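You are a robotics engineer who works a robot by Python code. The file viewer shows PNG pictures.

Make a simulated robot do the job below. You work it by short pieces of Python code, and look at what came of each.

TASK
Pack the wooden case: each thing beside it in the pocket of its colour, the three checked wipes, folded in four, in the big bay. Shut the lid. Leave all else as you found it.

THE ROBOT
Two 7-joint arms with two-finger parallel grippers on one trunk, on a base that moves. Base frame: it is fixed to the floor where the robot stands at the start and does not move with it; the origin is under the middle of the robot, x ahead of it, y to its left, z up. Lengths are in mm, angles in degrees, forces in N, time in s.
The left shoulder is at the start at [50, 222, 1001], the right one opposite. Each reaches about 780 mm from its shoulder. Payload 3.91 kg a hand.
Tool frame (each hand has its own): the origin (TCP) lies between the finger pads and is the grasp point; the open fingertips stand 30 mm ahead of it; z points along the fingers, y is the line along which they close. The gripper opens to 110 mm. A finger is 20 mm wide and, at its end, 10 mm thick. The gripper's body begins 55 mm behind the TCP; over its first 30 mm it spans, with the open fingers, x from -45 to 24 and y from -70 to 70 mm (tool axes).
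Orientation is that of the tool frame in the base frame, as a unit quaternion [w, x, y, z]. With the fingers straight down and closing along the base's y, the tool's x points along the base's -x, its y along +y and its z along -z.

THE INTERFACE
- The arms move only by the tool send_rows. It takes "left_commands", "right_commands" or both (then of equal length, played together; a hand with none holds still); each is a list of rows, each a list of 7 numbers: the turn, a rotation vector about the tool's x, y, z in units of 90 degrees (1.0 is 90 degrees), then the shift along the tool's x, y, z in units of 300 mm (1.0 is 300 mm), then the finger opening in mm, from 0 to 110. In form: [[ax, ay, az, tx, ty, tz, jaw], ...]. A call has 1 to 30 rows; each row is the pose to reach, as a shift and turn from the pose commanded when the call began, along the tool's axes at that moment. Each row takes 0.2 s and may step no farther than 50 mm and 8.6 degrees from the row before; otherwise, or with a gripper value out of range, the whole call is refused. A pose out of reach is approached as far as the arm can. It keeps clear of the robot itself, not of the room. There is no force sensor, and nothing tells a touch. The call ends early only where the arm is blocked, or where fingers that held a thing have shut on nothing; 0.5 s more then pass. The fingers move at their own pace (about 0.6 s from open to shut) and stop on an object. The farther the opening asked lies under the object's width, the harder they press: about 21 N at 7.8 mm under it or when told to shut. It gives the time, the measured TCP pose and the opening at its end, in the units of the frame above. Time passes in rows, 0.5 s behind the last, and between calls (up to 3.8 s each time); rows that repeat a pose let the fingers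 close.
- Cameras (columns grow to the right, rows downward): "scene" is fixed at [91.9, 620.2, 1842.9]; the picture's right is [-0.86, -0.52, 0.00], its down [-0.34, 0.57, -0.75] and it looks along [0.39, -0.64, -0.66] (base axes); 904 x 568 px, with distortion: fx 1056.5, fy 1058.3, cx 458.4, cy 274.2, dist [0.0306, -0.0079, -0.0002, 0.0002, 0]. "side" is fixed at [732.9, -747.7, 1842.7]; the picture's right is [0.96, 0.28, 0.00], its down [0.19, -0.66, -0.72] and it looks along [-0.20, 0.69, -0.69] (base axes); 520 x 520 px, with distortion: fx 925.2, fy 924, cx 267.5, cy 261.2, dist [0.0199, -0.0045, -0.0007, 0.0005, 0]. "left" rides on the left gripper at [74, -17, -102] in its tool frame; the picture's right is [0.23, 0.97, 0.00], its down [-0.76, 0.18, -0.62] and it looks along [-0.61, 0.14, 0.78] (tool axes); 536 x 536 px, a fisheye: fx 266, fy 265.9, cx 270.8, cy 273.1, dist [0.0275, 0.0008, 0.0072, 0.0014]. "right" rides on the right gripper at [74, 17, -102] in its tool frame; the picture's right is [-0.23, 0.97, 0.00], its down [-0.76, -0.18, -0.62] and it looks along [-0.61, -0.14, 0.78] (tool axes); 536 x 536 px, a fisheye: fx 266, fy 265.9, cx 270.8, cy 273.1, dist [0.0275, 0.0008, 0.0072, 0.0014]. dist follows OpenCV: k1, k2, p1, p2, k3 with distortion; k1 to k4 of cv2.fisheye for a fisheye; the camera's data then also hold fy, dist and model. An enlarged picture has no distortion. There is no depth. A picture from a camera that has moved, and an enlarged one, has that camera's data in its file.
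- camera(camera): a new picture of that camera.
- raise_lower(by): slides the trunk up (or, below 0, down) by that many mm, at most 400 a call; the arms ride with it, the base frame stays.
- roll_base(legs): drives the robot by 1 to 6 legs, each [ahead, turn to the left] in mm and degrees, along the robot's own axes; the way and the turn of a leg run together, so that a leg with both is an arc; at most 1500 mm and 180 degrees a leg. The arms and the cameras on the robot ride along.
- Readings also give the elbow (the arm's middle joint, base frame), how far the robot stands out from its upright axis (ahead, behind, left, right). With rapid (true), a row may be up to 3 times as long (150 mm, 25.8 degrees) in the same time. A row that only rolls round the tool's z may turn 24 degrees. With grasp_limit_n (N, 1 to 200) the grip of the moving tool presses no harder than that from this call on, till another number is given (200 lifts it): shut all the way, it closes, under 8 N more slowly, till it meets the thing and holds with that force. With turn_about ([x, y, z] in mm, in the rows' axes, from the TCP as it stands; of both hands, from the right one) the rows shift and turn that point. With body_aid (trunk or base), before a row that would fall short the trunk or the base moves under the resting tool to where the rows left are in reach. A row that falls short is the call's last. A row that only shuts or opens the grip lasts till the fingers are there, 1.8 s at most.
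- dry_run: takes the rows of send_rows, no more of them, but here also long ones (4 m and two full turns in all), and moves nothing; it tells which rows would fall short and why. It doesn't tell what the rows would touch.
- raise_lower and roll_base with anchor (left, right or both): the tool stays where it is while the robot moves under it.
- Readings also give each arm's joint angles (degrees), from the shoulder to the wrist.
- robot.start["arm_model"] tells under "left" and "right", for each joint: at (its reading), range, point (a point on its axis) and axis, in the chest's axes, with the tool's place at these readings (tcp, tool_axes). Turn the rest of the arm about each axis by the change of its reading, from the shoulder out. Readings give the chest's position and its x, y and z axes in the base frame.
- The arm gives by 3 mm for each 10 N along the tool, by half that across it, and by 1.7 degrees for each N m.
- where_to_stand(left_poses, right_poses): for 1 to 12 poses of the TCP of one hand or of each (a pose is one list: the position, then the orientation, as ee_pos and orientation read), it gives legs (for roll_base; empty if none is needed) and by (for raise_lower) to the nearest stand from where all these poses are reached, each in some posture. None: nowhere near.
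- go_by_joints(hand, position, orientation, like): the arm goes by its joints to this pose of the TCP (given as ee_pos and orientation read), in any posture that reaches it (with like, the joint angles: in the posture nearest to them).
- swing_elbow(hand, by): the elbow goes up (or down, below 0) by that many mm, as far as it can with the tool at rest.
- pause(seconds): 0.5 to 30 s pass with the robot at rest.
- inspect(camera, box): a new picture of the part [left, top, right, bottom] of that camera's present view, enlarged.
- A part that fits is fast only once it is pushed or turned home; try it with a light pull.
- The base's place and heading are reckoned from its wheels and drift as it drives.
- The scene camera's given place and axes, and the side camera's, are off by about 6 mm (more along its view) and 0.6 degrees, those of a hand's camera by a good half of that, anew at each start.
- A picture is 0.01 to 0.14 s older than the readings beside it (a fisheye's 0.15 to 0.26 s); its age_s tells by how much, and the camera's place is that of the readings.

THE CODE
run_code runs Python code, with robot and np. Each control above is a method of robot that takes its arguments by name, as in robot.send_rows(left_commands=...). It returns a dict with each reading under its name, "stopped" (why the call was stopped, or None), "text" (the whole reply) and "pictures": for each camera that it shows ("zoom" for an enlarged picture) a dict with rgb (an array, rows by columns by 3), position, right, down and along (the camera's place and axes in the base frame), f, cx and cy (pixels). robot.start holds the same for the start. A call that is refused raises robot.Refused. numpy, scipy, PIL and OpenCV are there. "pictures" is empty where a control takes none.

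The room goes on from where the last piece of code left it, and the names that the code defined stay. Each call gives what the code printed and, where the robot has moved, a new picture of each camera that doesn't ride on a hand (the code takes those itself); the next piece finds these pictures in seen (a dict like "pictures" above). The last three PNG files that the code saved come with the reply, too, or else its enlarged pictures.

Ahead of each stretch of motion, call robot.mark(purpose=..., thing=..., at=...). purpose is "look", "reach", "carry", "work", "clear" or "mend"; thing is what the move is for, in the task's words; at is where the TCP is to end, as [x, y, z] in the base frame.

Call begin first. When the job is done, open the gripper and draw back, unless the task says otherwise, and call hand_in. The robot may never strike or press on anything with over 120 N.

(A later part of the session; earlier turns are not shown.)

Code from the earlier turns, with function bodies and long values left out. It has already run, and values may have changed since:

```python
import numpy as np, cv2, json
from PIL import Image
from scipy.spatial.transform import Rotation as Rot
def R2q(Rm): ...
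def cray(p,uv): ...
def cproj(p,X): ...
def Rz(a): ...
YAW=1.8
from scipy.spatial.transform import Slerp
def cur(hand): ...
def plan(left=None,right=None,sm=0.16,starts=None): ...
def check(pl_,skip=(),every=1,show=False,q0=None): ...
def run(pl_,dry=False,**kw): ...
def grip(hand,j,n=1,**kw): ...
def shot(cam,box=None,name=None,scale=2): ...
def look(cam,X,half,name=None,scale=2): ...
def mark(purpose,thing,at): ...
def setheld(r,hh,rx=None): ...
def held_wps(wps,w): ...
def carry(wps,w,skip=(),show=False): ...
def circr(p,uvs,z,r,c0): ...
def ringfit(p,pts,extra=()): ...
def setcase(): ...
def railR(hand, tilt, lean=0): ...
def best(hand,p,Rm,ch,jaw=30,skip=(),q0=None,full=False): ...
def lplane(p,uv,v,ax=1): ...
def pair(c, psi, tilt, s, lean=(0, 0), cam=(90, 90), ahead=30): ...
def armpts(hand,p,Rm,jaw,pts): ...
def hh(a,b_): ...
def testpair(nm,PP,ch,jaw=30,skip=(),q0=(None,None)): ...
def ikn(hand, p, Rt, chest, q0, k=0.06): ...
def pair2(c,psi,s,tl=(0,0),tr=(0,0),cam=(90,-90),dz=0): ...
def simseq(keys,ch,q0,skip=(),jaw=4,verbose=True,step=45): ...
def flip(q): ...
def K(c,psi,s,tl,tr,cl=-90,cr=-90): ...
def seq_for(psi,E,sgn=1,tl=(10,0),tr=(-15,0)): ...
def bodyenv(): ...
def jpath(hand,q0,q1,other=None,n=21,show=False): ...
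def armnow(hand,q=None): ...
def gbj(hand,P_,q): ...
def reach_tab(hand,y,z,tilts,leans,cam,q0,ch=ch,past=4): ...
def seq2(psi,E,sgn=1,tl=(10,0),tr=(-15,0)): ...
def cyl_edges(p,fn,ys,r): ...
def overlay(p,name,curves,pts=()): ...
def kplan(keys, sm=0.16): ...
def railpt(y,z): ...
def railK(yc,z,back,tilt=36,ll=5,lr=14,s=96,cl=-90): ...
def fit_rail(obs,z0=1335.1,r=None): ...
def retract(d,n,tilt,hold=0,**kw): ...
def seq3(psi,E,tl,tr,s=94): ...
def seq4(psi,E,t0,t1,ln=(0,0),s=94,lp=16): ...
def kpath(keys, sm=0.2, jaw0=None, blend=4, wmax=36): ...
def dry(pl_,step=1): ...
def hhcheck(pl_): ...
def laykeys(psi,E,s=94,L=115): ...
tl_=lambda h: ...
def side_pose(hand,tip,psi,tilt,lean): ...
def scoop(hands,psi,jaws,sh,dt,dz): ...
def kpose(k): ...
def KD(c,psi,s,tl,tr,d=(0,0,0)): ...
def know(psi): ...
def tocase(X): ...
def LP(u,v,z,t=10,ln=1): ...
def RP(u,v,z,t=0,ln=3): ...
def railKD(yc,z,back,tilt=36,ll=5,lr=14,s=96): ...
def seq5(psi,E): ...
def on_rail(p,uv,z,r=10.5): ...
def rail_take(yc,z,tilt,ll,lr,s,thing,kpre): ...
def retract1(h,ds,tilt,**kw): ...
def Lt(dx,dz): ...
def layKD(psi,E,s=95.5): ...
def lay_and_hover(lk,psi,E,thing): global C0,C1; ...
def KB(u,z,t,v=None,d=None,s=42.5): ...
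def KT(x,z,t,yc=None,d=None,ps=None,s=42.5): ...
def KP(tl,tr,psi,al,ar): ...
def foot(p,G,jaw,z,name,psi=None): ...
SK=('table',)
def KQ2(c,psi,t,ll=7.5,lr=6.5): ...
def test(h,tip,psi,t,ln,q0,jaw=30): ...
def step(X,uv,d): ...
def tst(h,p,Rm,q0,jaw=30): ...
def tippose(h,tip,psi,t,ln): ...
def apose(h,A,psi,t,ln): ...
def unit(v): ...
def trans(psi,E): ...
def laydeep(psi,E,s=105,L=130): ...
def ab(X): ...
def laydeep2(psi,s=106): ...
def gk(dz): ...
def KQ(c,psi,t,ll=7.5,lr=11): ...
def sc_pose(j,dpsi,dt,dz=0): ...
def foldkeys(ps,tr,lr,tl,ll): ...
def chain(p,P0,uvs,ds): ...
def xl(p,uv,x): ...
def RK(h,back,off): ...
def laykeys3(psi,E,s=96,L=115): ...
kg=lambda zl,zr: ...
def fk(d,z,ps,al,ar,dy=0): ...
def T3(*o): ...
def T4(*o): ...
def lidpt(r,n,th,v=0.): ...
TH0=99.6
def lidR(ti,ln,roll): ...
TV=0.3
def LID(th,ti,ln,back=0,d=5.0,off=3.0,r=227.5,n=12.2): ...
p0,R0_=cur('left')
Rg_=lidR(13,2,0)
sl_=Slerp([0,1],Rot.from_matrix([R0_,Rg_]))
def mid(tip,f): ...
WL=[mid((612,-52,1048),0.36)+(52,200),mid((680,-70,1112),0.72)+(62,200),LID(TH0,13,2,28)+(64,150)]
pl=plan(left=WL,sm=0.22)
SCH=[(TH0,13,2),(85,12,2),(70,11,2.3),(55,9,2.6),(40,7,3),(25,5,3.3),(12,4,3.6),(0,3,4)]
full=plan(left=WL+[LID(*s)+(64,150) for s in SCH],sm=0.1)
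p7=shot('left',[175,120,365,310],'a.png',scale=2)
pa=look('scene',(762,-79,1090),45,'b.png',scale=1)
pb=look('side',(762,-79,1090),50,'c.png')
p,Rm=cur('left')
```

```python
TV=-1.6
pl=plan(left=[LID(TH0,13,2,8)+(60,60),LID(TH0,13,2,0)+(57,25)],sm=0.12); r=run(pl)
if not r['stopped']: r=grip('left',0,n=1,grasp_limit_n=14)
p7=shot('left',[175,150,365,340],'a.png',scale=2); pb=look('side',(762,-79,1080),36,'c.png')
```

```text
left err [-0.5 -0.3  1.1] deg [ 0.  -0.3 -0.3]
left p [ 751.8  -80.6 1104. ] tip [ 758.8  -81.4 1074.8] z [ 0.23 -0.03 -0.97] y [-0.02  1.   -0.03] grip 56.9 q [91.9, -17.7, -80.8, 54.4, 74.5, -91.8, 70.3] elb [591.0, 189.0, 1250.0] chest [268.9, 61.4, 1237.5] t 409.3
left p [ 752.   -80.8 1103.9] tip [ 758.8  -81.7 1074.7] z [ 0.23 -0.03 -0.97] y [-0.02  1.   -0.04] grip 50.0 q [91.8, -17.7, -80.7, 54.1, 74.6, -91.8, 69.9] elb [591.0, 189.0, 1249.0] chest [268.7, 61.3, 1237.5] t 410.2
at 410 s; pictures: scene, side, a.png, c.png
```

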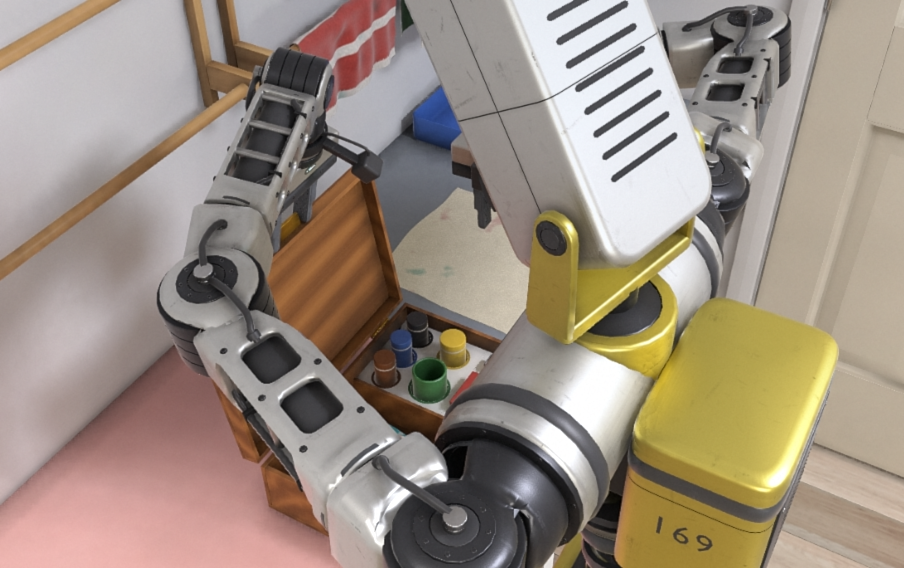

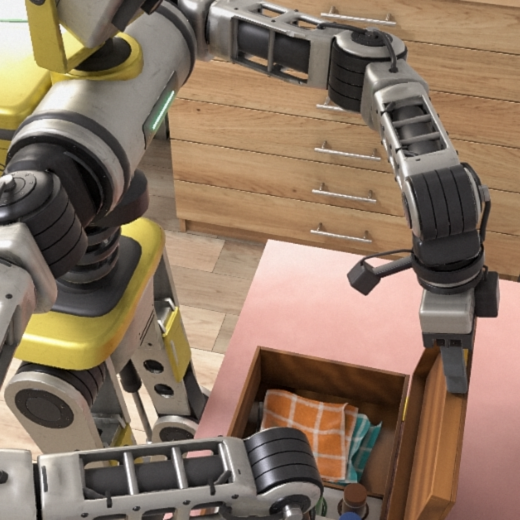

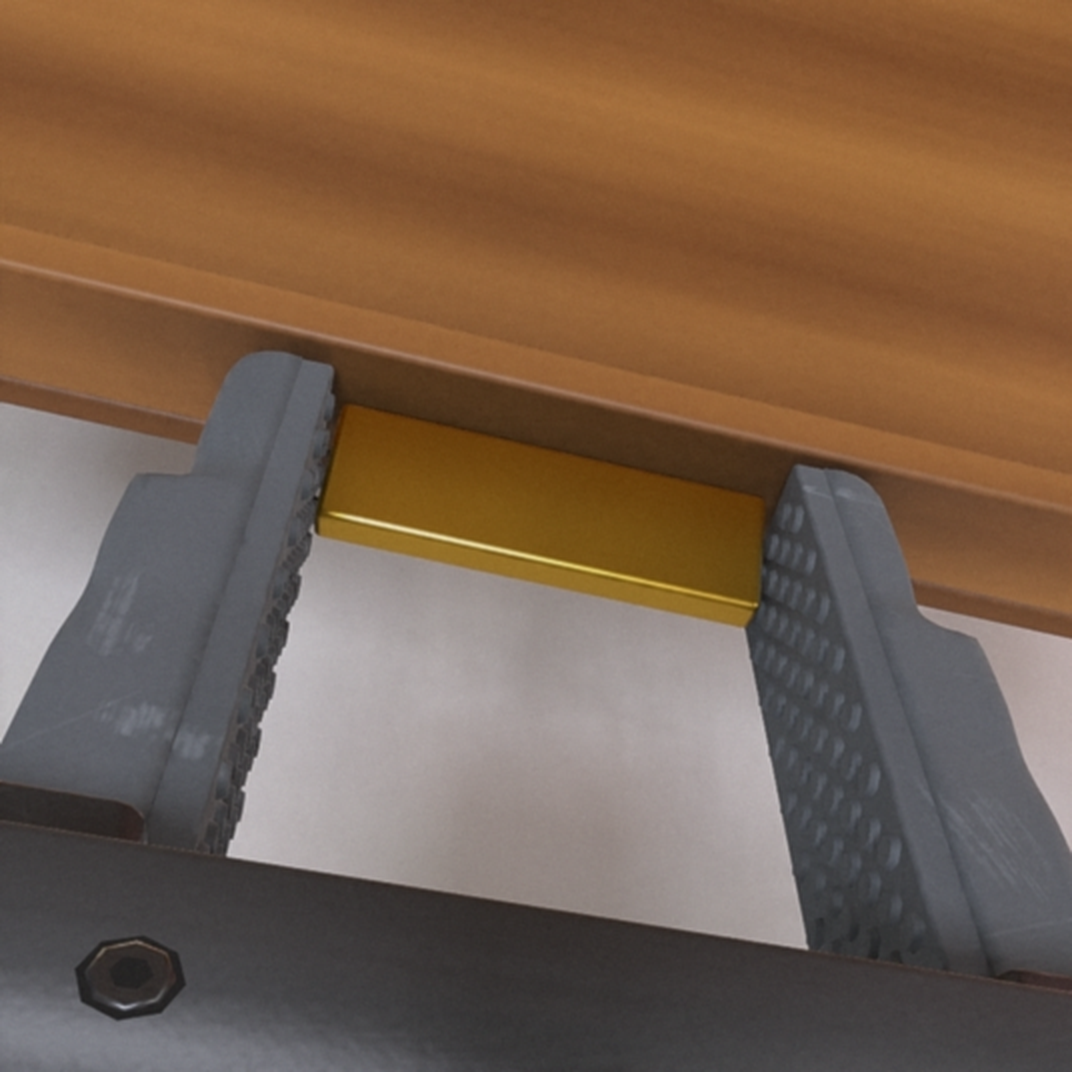

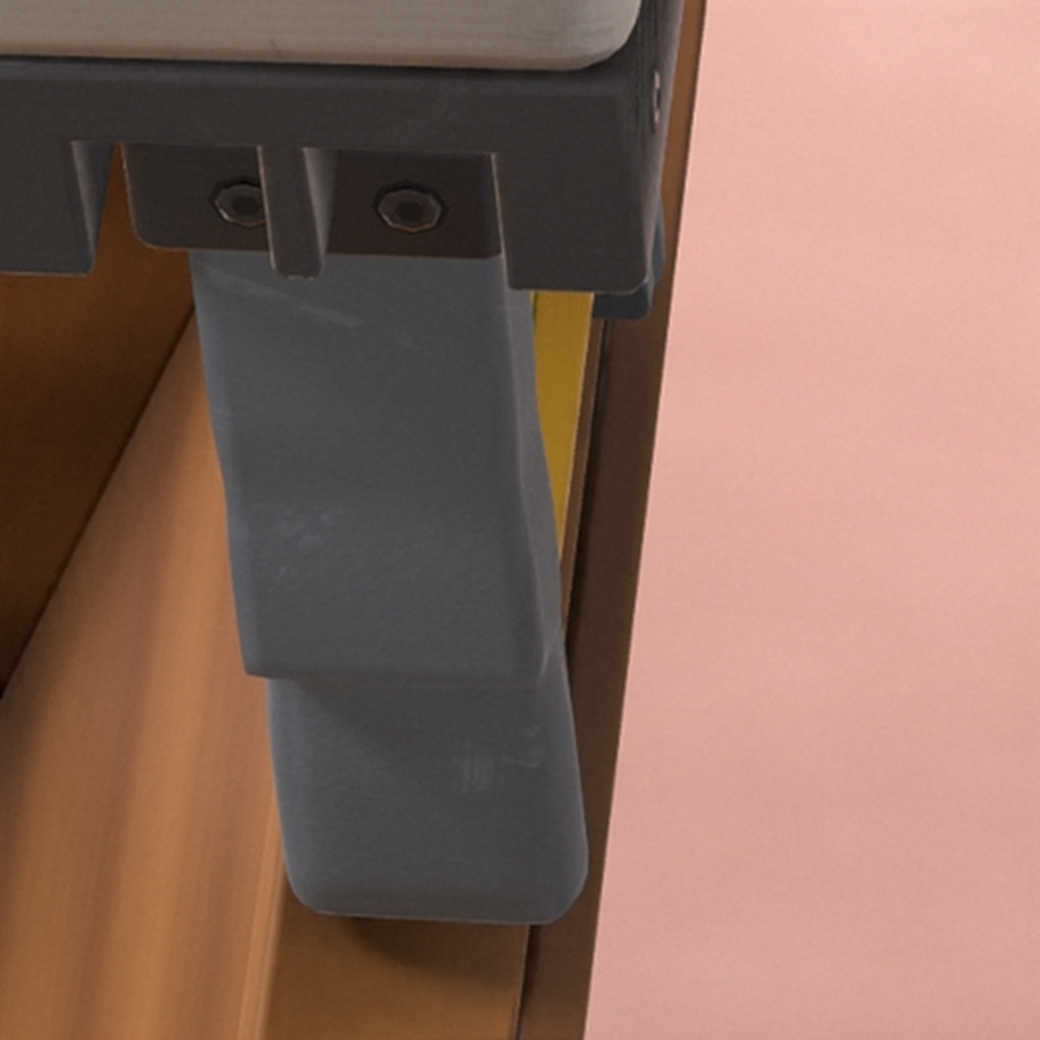

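```python
def sched(th): return np.interp(th,[0,12,25,40,55,70,85,TH0],[3,4,5,7,9,11,12,13]),np.interp(th,[0,TH0],[3.2,2])
def arc(t0,t1,n,corr=None,**kw):
    S0={'left':cur('left')+(0,)}; e=S0['left'][0]-LID(t0,*sched(t0),**kw)[0] if corr is None else corr; out=[]
    for i in range(1,n+1):
        f=i/n; f=0.5*f+0.5*(3*f*f-2*f**3); th=t0+(t1-t0)*f; p,Rm=LID(th,*sched(th),**kw); out.append((p+e*max(0,1-2*i/n),Rm,0.))
    print('start off',e.round(1)); return S0,{'left':out}
ref=shot('side',[225,330,425,440],scale=2)
mark('work','lid of the wooden case',LID(0,*sched(0))[0]); r=run(arc(TH0,74,9))
p7=shot('left',[175,150,365,340],'a.png',scale=2); pb=shot('side',[225,330,425,440],scale=2)
Image.fromarray(np.vstack([cv2.resize(x['rgb'],None,fx=2,fy=2) for x in (ref,pb)])).save('b.png')
```

```text
start off [-0.3 -0.5  1. ]
left err [-0.4 -0.2 -0.1] deg [ 0.1 -0.6 -0.1]
left p [ 651.8  -83.4 1102.9] tip [ 658.   -84.4 1073.6] z [ 0.21 -0.03 -0.98] y [-0.02  1.   -0.04] grip 50.0 q [89.5, -13.5, -80.1, 79.8, 75.6, -98.0, 90.7] elb [598.0, 210.0, 1240.0] chest [268.4, 61.5, 1239.3] t 412.5
at 412 s; pictures: scene, side, a.png
```

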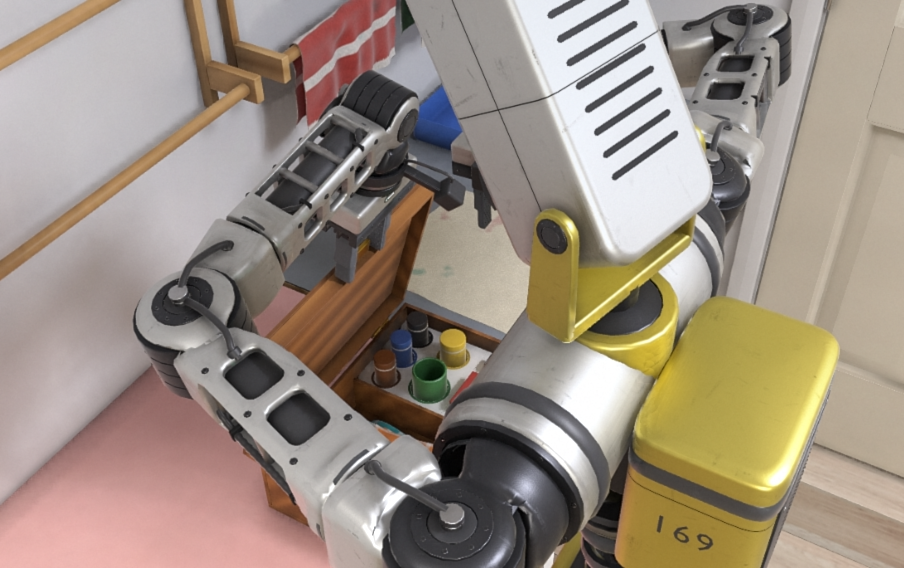

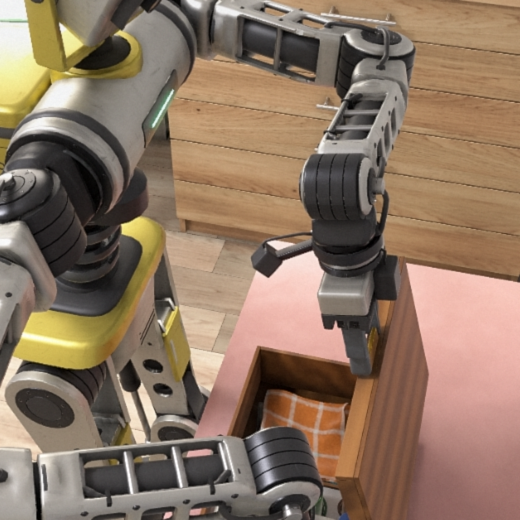

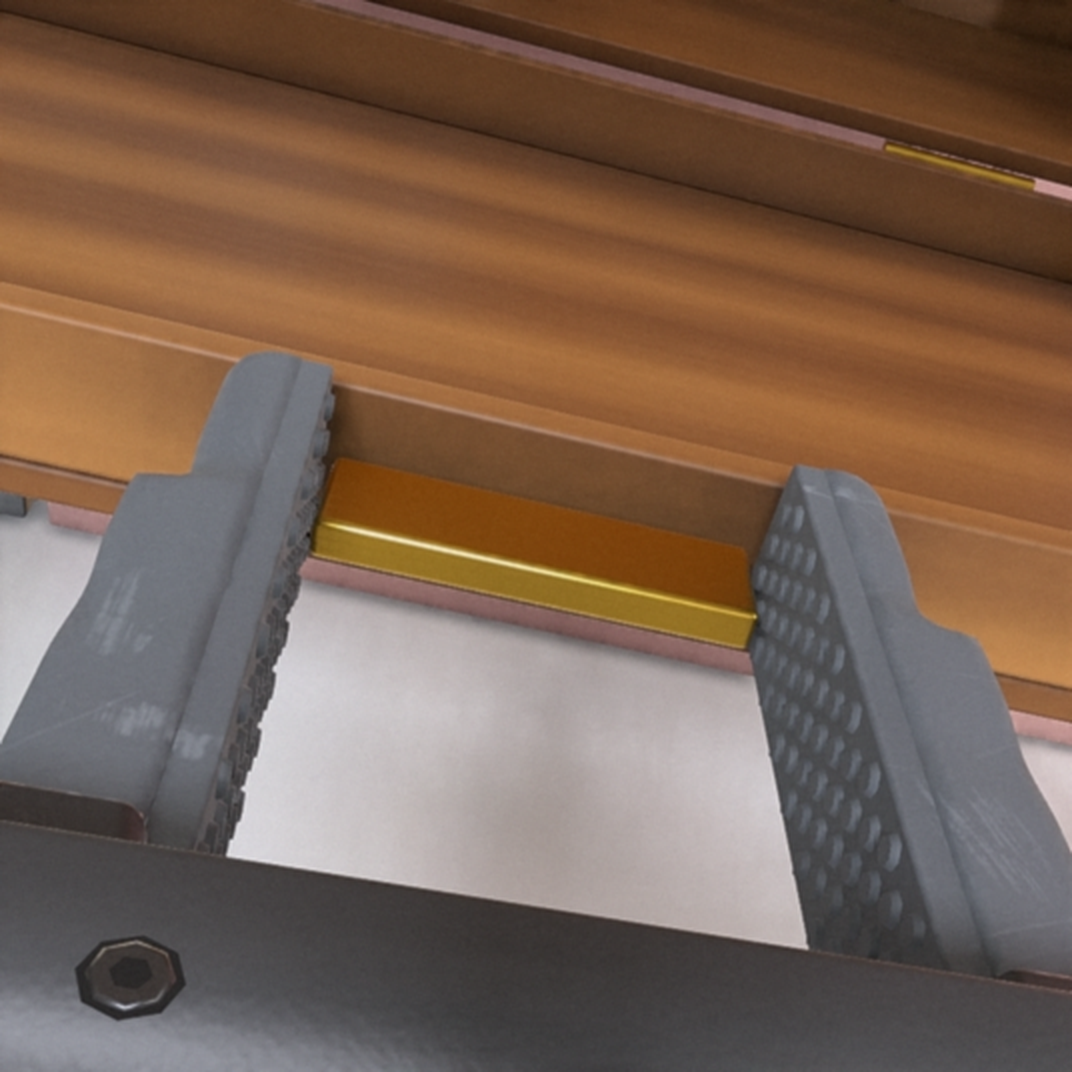

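```python
def onpad(pic,uv,y):
    p,Rm=cur('left'); o,d=cray(pic,uv); o=Rm.T@(o-p); d=Rm.T@d; X=o+d*(y-o[1])/d[1]; return round(X[0],1),round(30-X[2],1)
for nm,uv,y in (('pad near corner',(795,467),25),('pad far corner',(749,606),25),('tab top front',(755,618),25),('tab top back',(748,648),25),('tab base front',(747,548),25),('R top front',(320,522),-25),('R top back',(311,556),-25),('R base',(337,458),-25),('R pad near',(333,366),-25)): print(nm,onpad(p7,uv,y))
# from the known width of 50 mm
p,Rm=cur('left')
def both(a_,b2):
    o,d1=cray(p7,a_); _,d2=cray(p7,b2); o=Rm.T@(o-p); d1=Rm.T@d1; d2=Rm.T@d2; ax=Rm.T@(Rz(YAW)@[0,1,0])
    t=np.linalg.lstsq(np.c_[-d1,d2],ax*49.6,rcond=None)[0]; X=(2*o+d1*t[0]+d2*t[1])/2; return X[0].round(1),(30-X[2]).round(1),X[1].round(1)
print('pads',both((333,366),(795,467)),'top front',both((320,522),(755,618)),'top back',both((311,556),(748,648)),'base',both((337,458),(747,548)))
```

```text
pad near corner (np.float64(9.7), np.float64(1.2))
pad far corner (np.float64(-7.2), np.float64(4.1))
tab top front (np.float64(-6.4), np.float64(7.7))
tab top back (np.float64(-9.5), np.float64(9.3))
tab base front (np.float64(-4.8), np.float64(-4.6))
R top front (np.float64(-10.6), np.float64(-1.2))
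R top back (np.float64(-10.1), np.float64(6.8))
R base (np.float64(-11.6), np.float64(-18.4))
R pad near (np.float64(16.9), np.float64(15.6))
pads (np.float64(11.2), np.float64(4.0), np.float64(-1.0)) top front (np.float64(-6.2), np.float64(6.8), np.float64(0.2)) top back (np.float64(-8.9), np.float64(9.3), np.float64(-0.1)) base (np.float64(-5.1), np.float64(-5.9), np.float64(0.3))
at 412 s; pictures: none, as the robot has not moved
```

```python
pb=look('side',tl_('left')+[0,0,5],28,'a.png'); pa=look('scene',tl_('left')+[0,0,5],34,'b.png',scale=1)
```

```text
at 412 s; pictures: a.png, b.png
```

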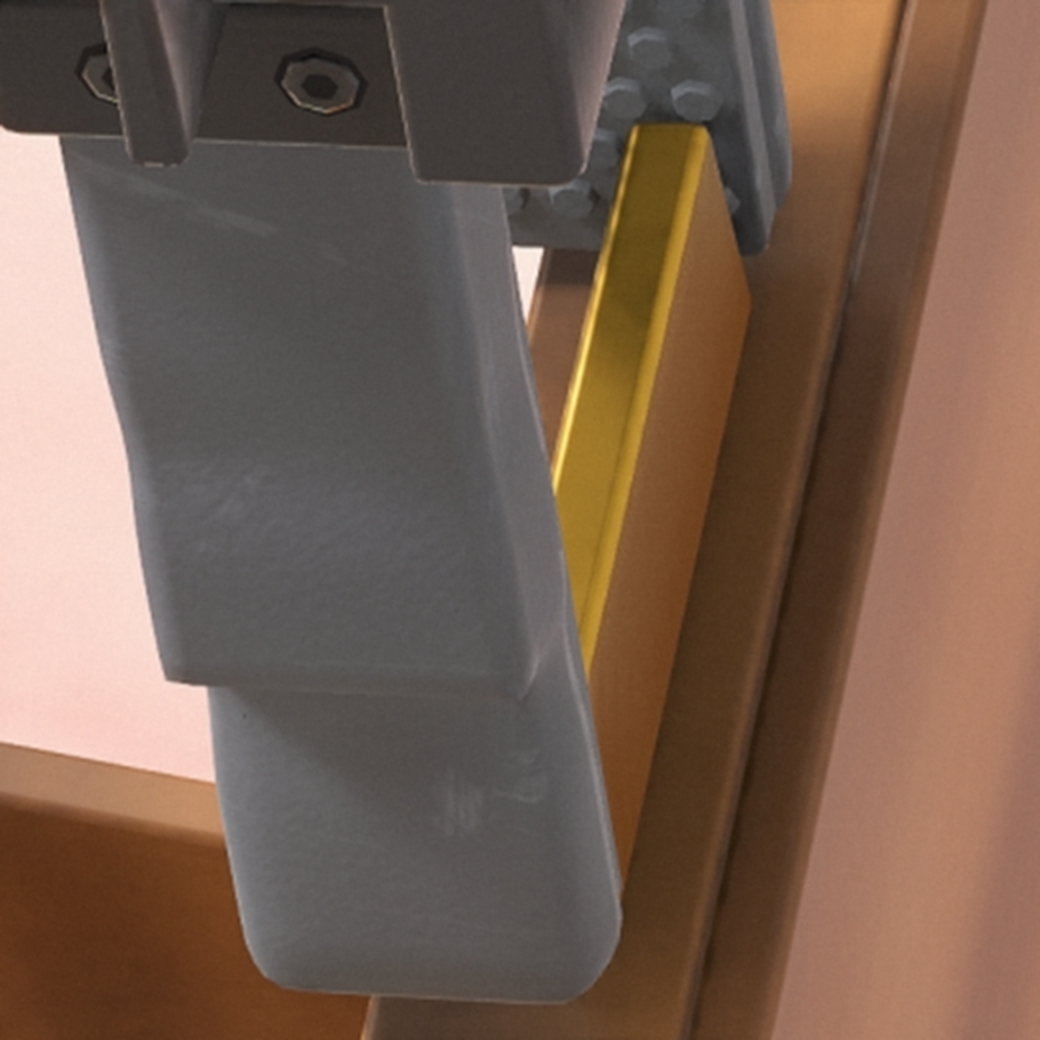

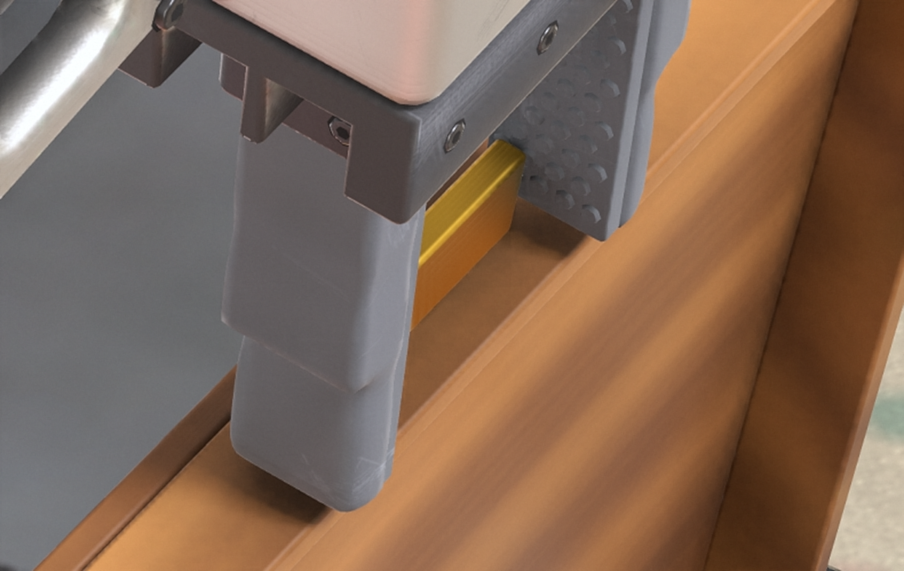

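```python
r=run(arc(74.5,26,12,off=5.0))
p7=shot('left',[175,130,365,320],'a.png',scale=2); pb=look('side',tl_('left')+[0,0,5],28,'b.png')
```

```text
start off [-0.3 -0.2 -0.1]
left err [ 0.2 -0.6 -1. ] deg [0.5 0.2 0.6]
left p [505.  -88.2 991.1] tip [507.6 -89.3 961.2] z [ 0.09 -0.04 -0.99] y [-0.04  1.   -0.04] grip 49.9 q [74.8, -16.6, -92.7, 98.8, 70.2, -93.8, 115.1] elb [583.0, 194.0, 1166.0] chest [269.1, 61.5, 1240.0] t 415.3
at 415 s; pictures: scene, side, a.png, b.png
```

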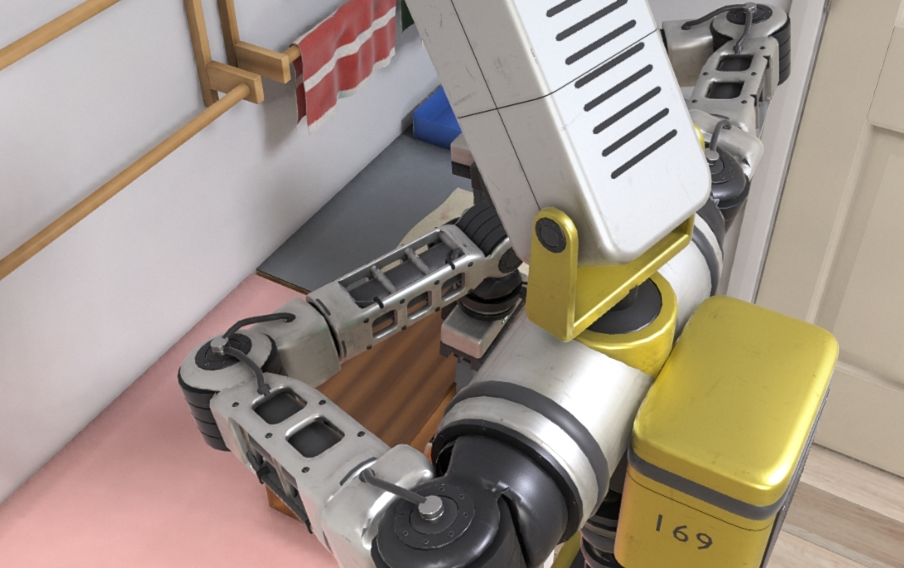

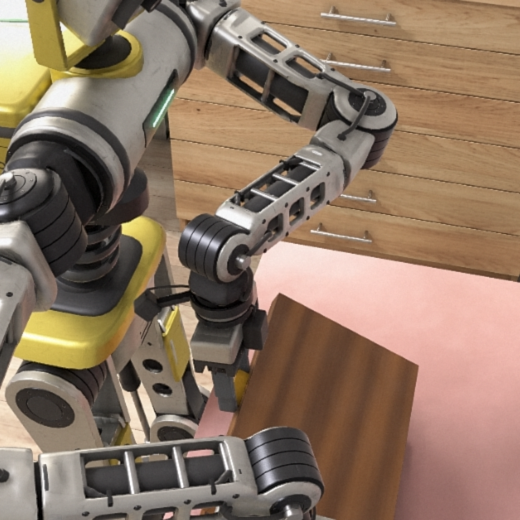

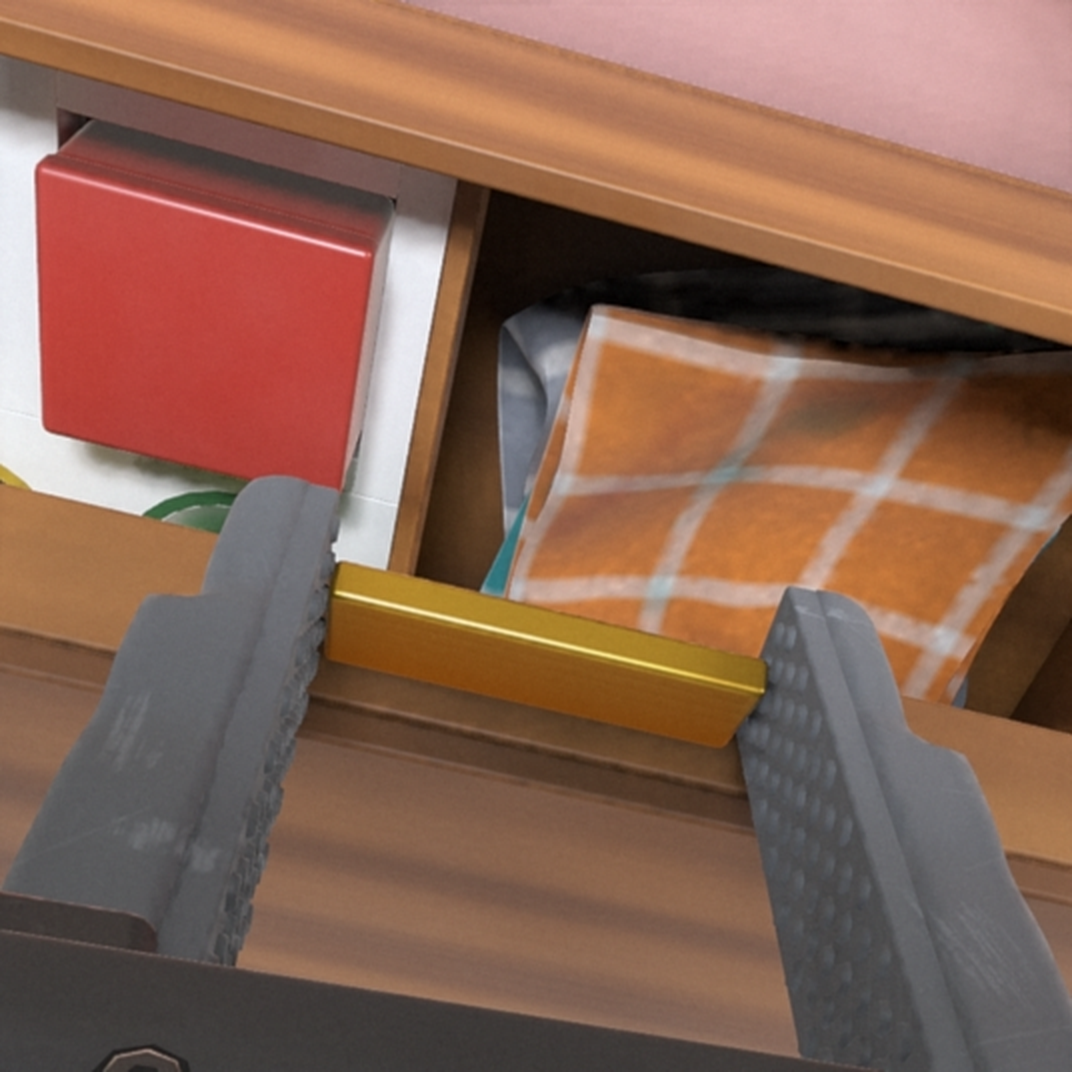

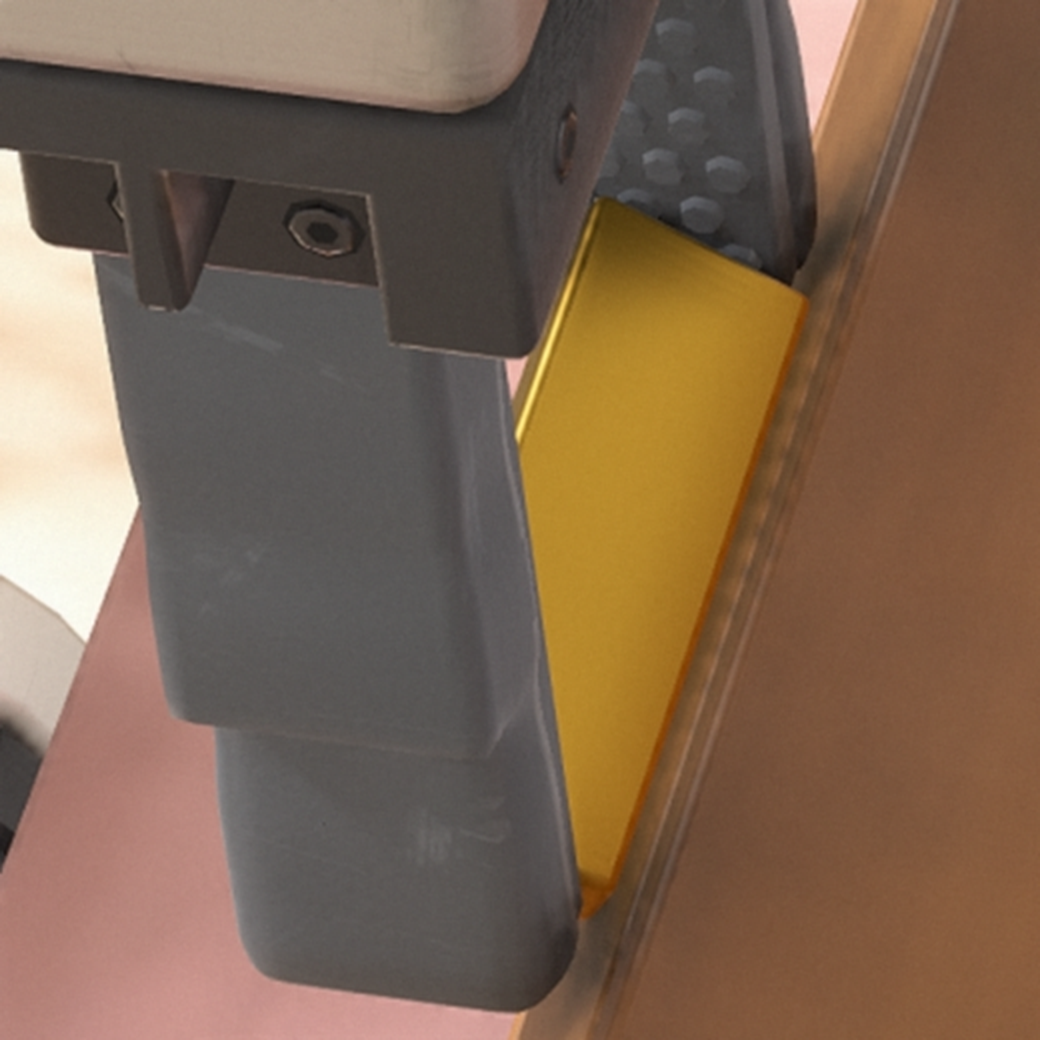

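```python
S0={'left':cur('left')+(0,)}; e=S0['left'][0]-LID(26,*sched(26),off=5.0)[0]; out=[]
ths=[24.5,21.5,17.5,13.2,9.4,6.2,3.8,2.1,1.0,0.2,-0.3]
for i,th in enumerate(ths):
    p,Rm=LID(th,*sched(max(th,0)),off=4.6); out.append((p+e*max(0,1-(i+1)/5),Rm,0.))
r=run((S0,{'left':out}))
p7=shot('left',name='a.png',scale=2); pb=look('side',tl_('left')+[0,0,5],28,'b.png'); pr=shot('right',name='c.png',scale=2)
```

```text
left err [-0.1 -1.1  3.4] deg [-0.4 -0.   0. ]
left p [477.5 -89.3 896.1] tip [479.2 -91.1 866.2] z [ 0.06 -0.06 -1.  ] y [-0.03  1.   -0.06] grip 50.0 q [65.3, -16.5, -105.0, 95.2, 61.4, -83.3, 116.0] elb [565.0, 194.0, 1118.0] chest [268.9, 61.9, 1239.2] t 417.8
at 418 s; pictures: scene, side, a.png, b.png, c.png
```

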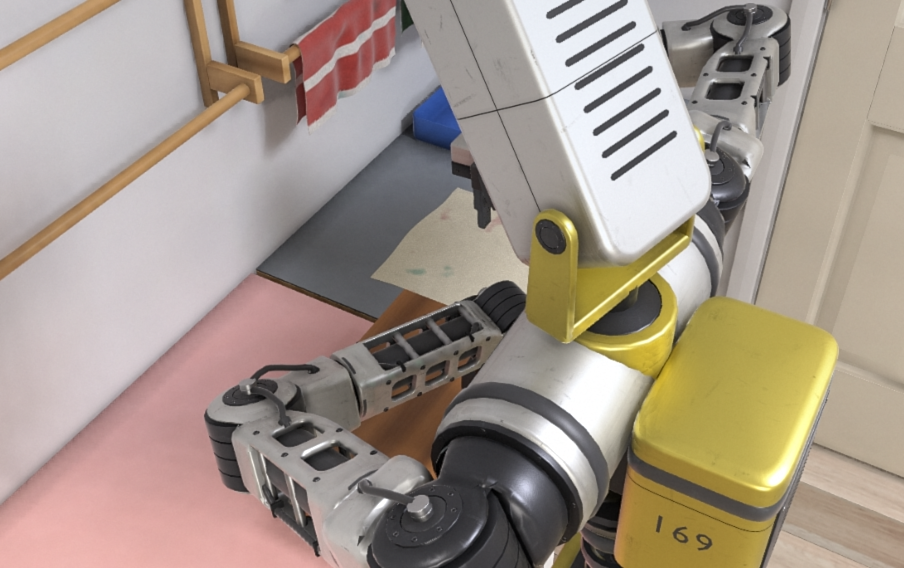

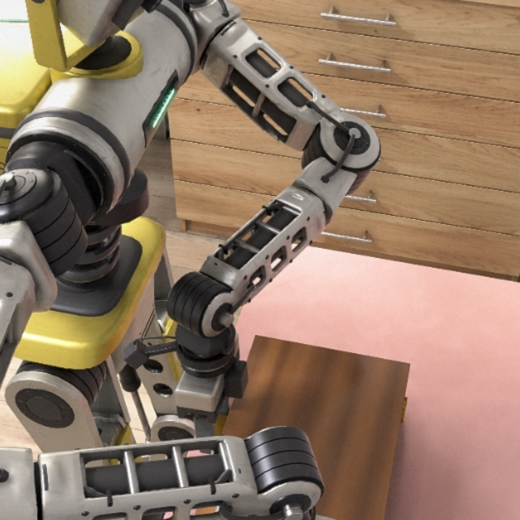

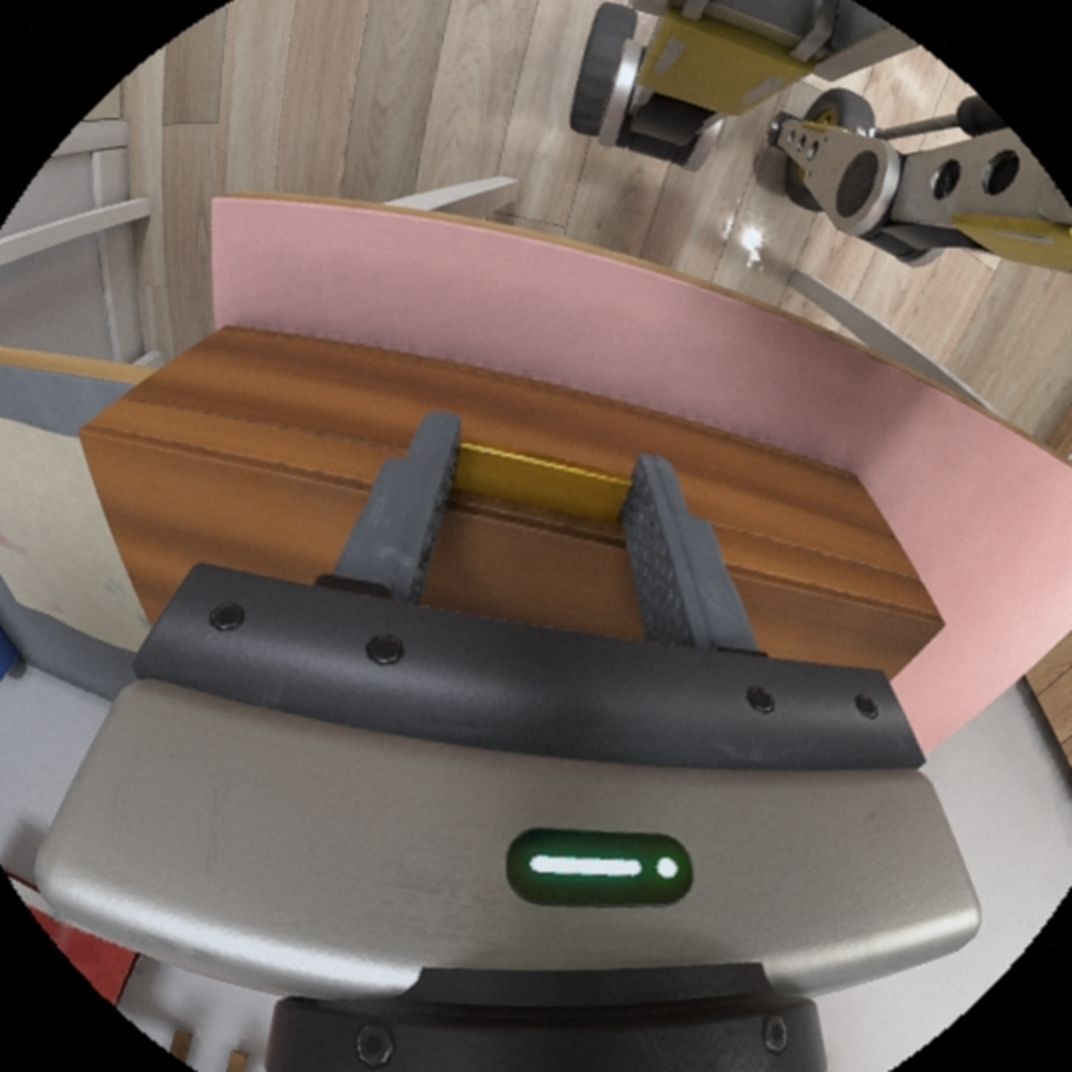

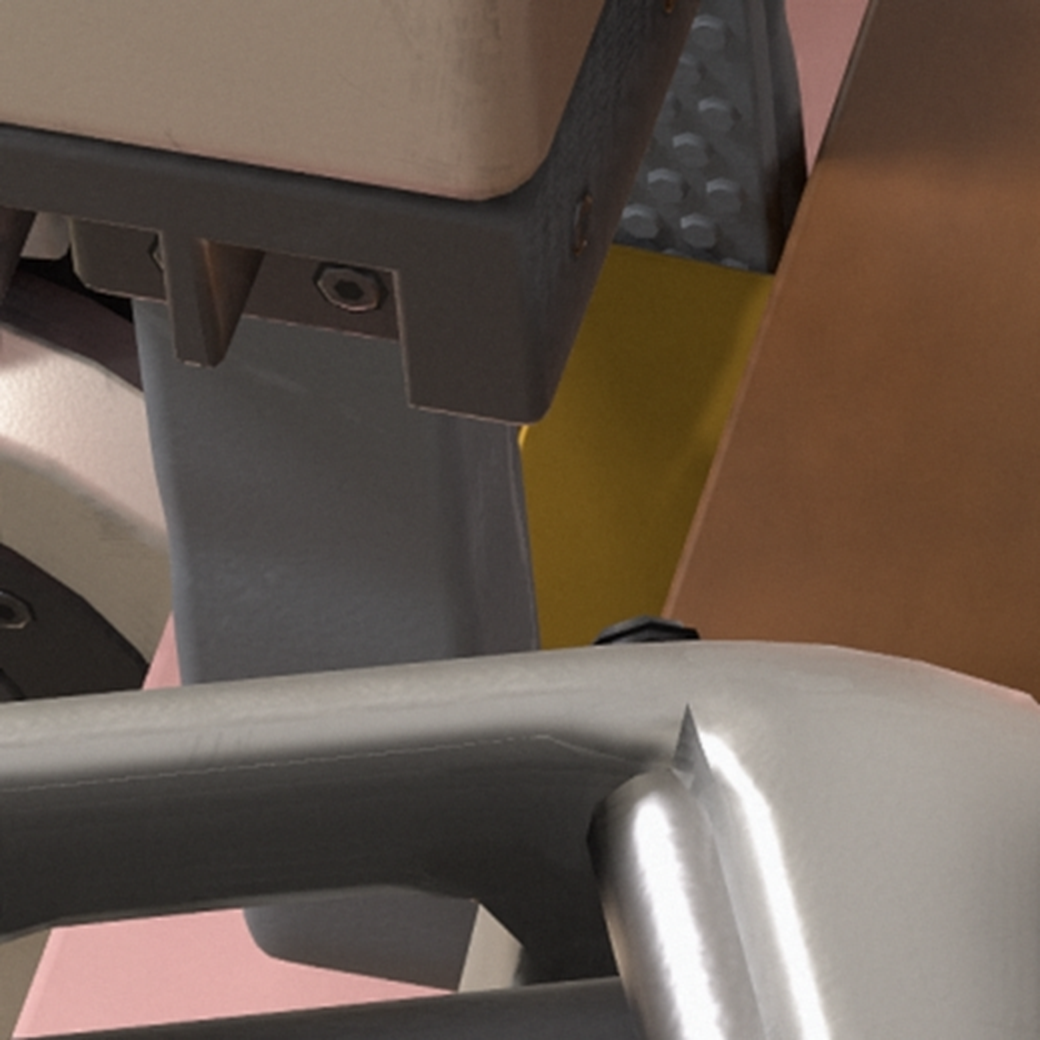

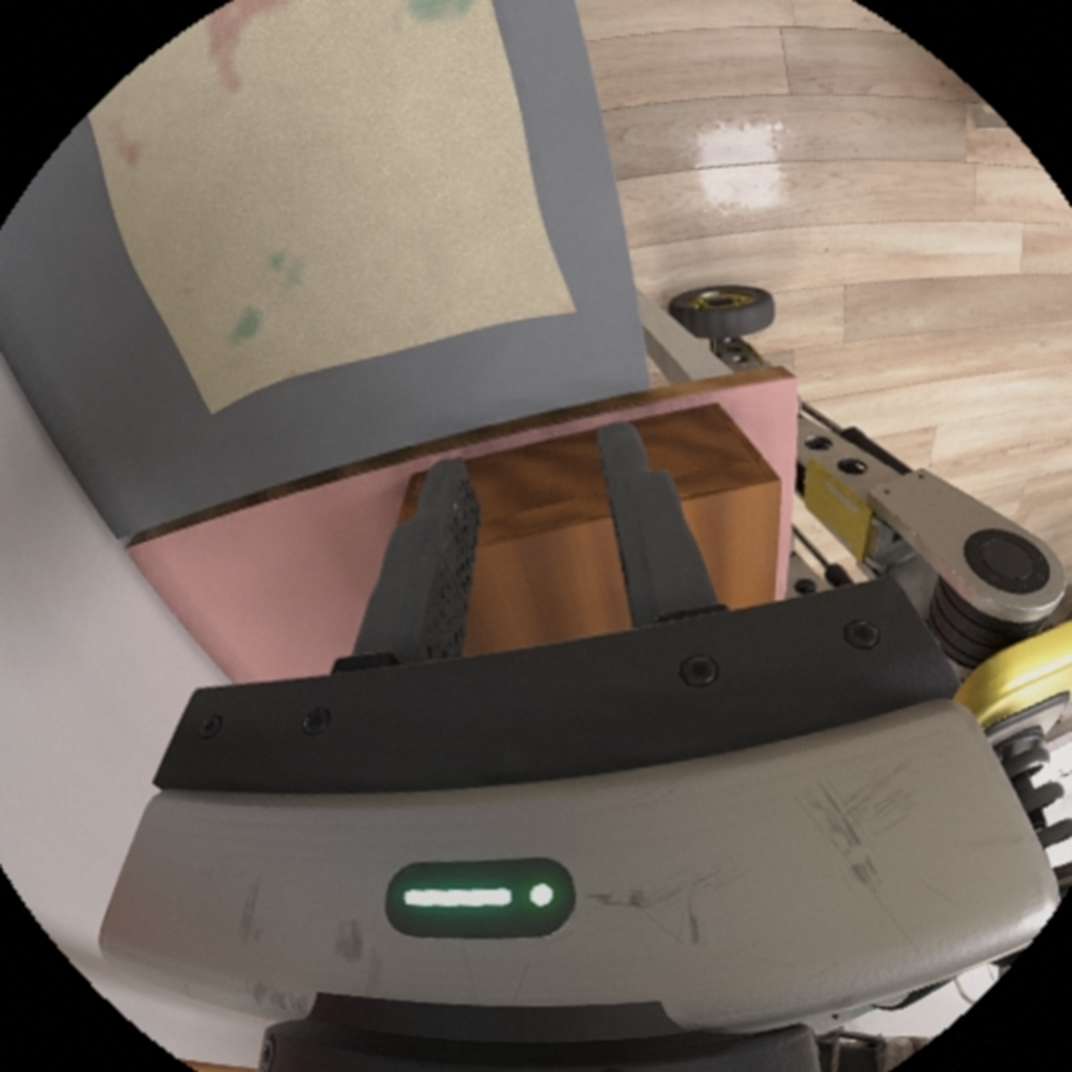

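```python
pa=shot('left',[30,150,130,250],'a.png',scale=2); pb=shot('left',[400,235,490,325],'b.png',scale=2); pc=shot('right',[320,190,405,275],'c.png',scale=2)
```

```text
at 418 s; pictures: a.png, b.png, c.png
```

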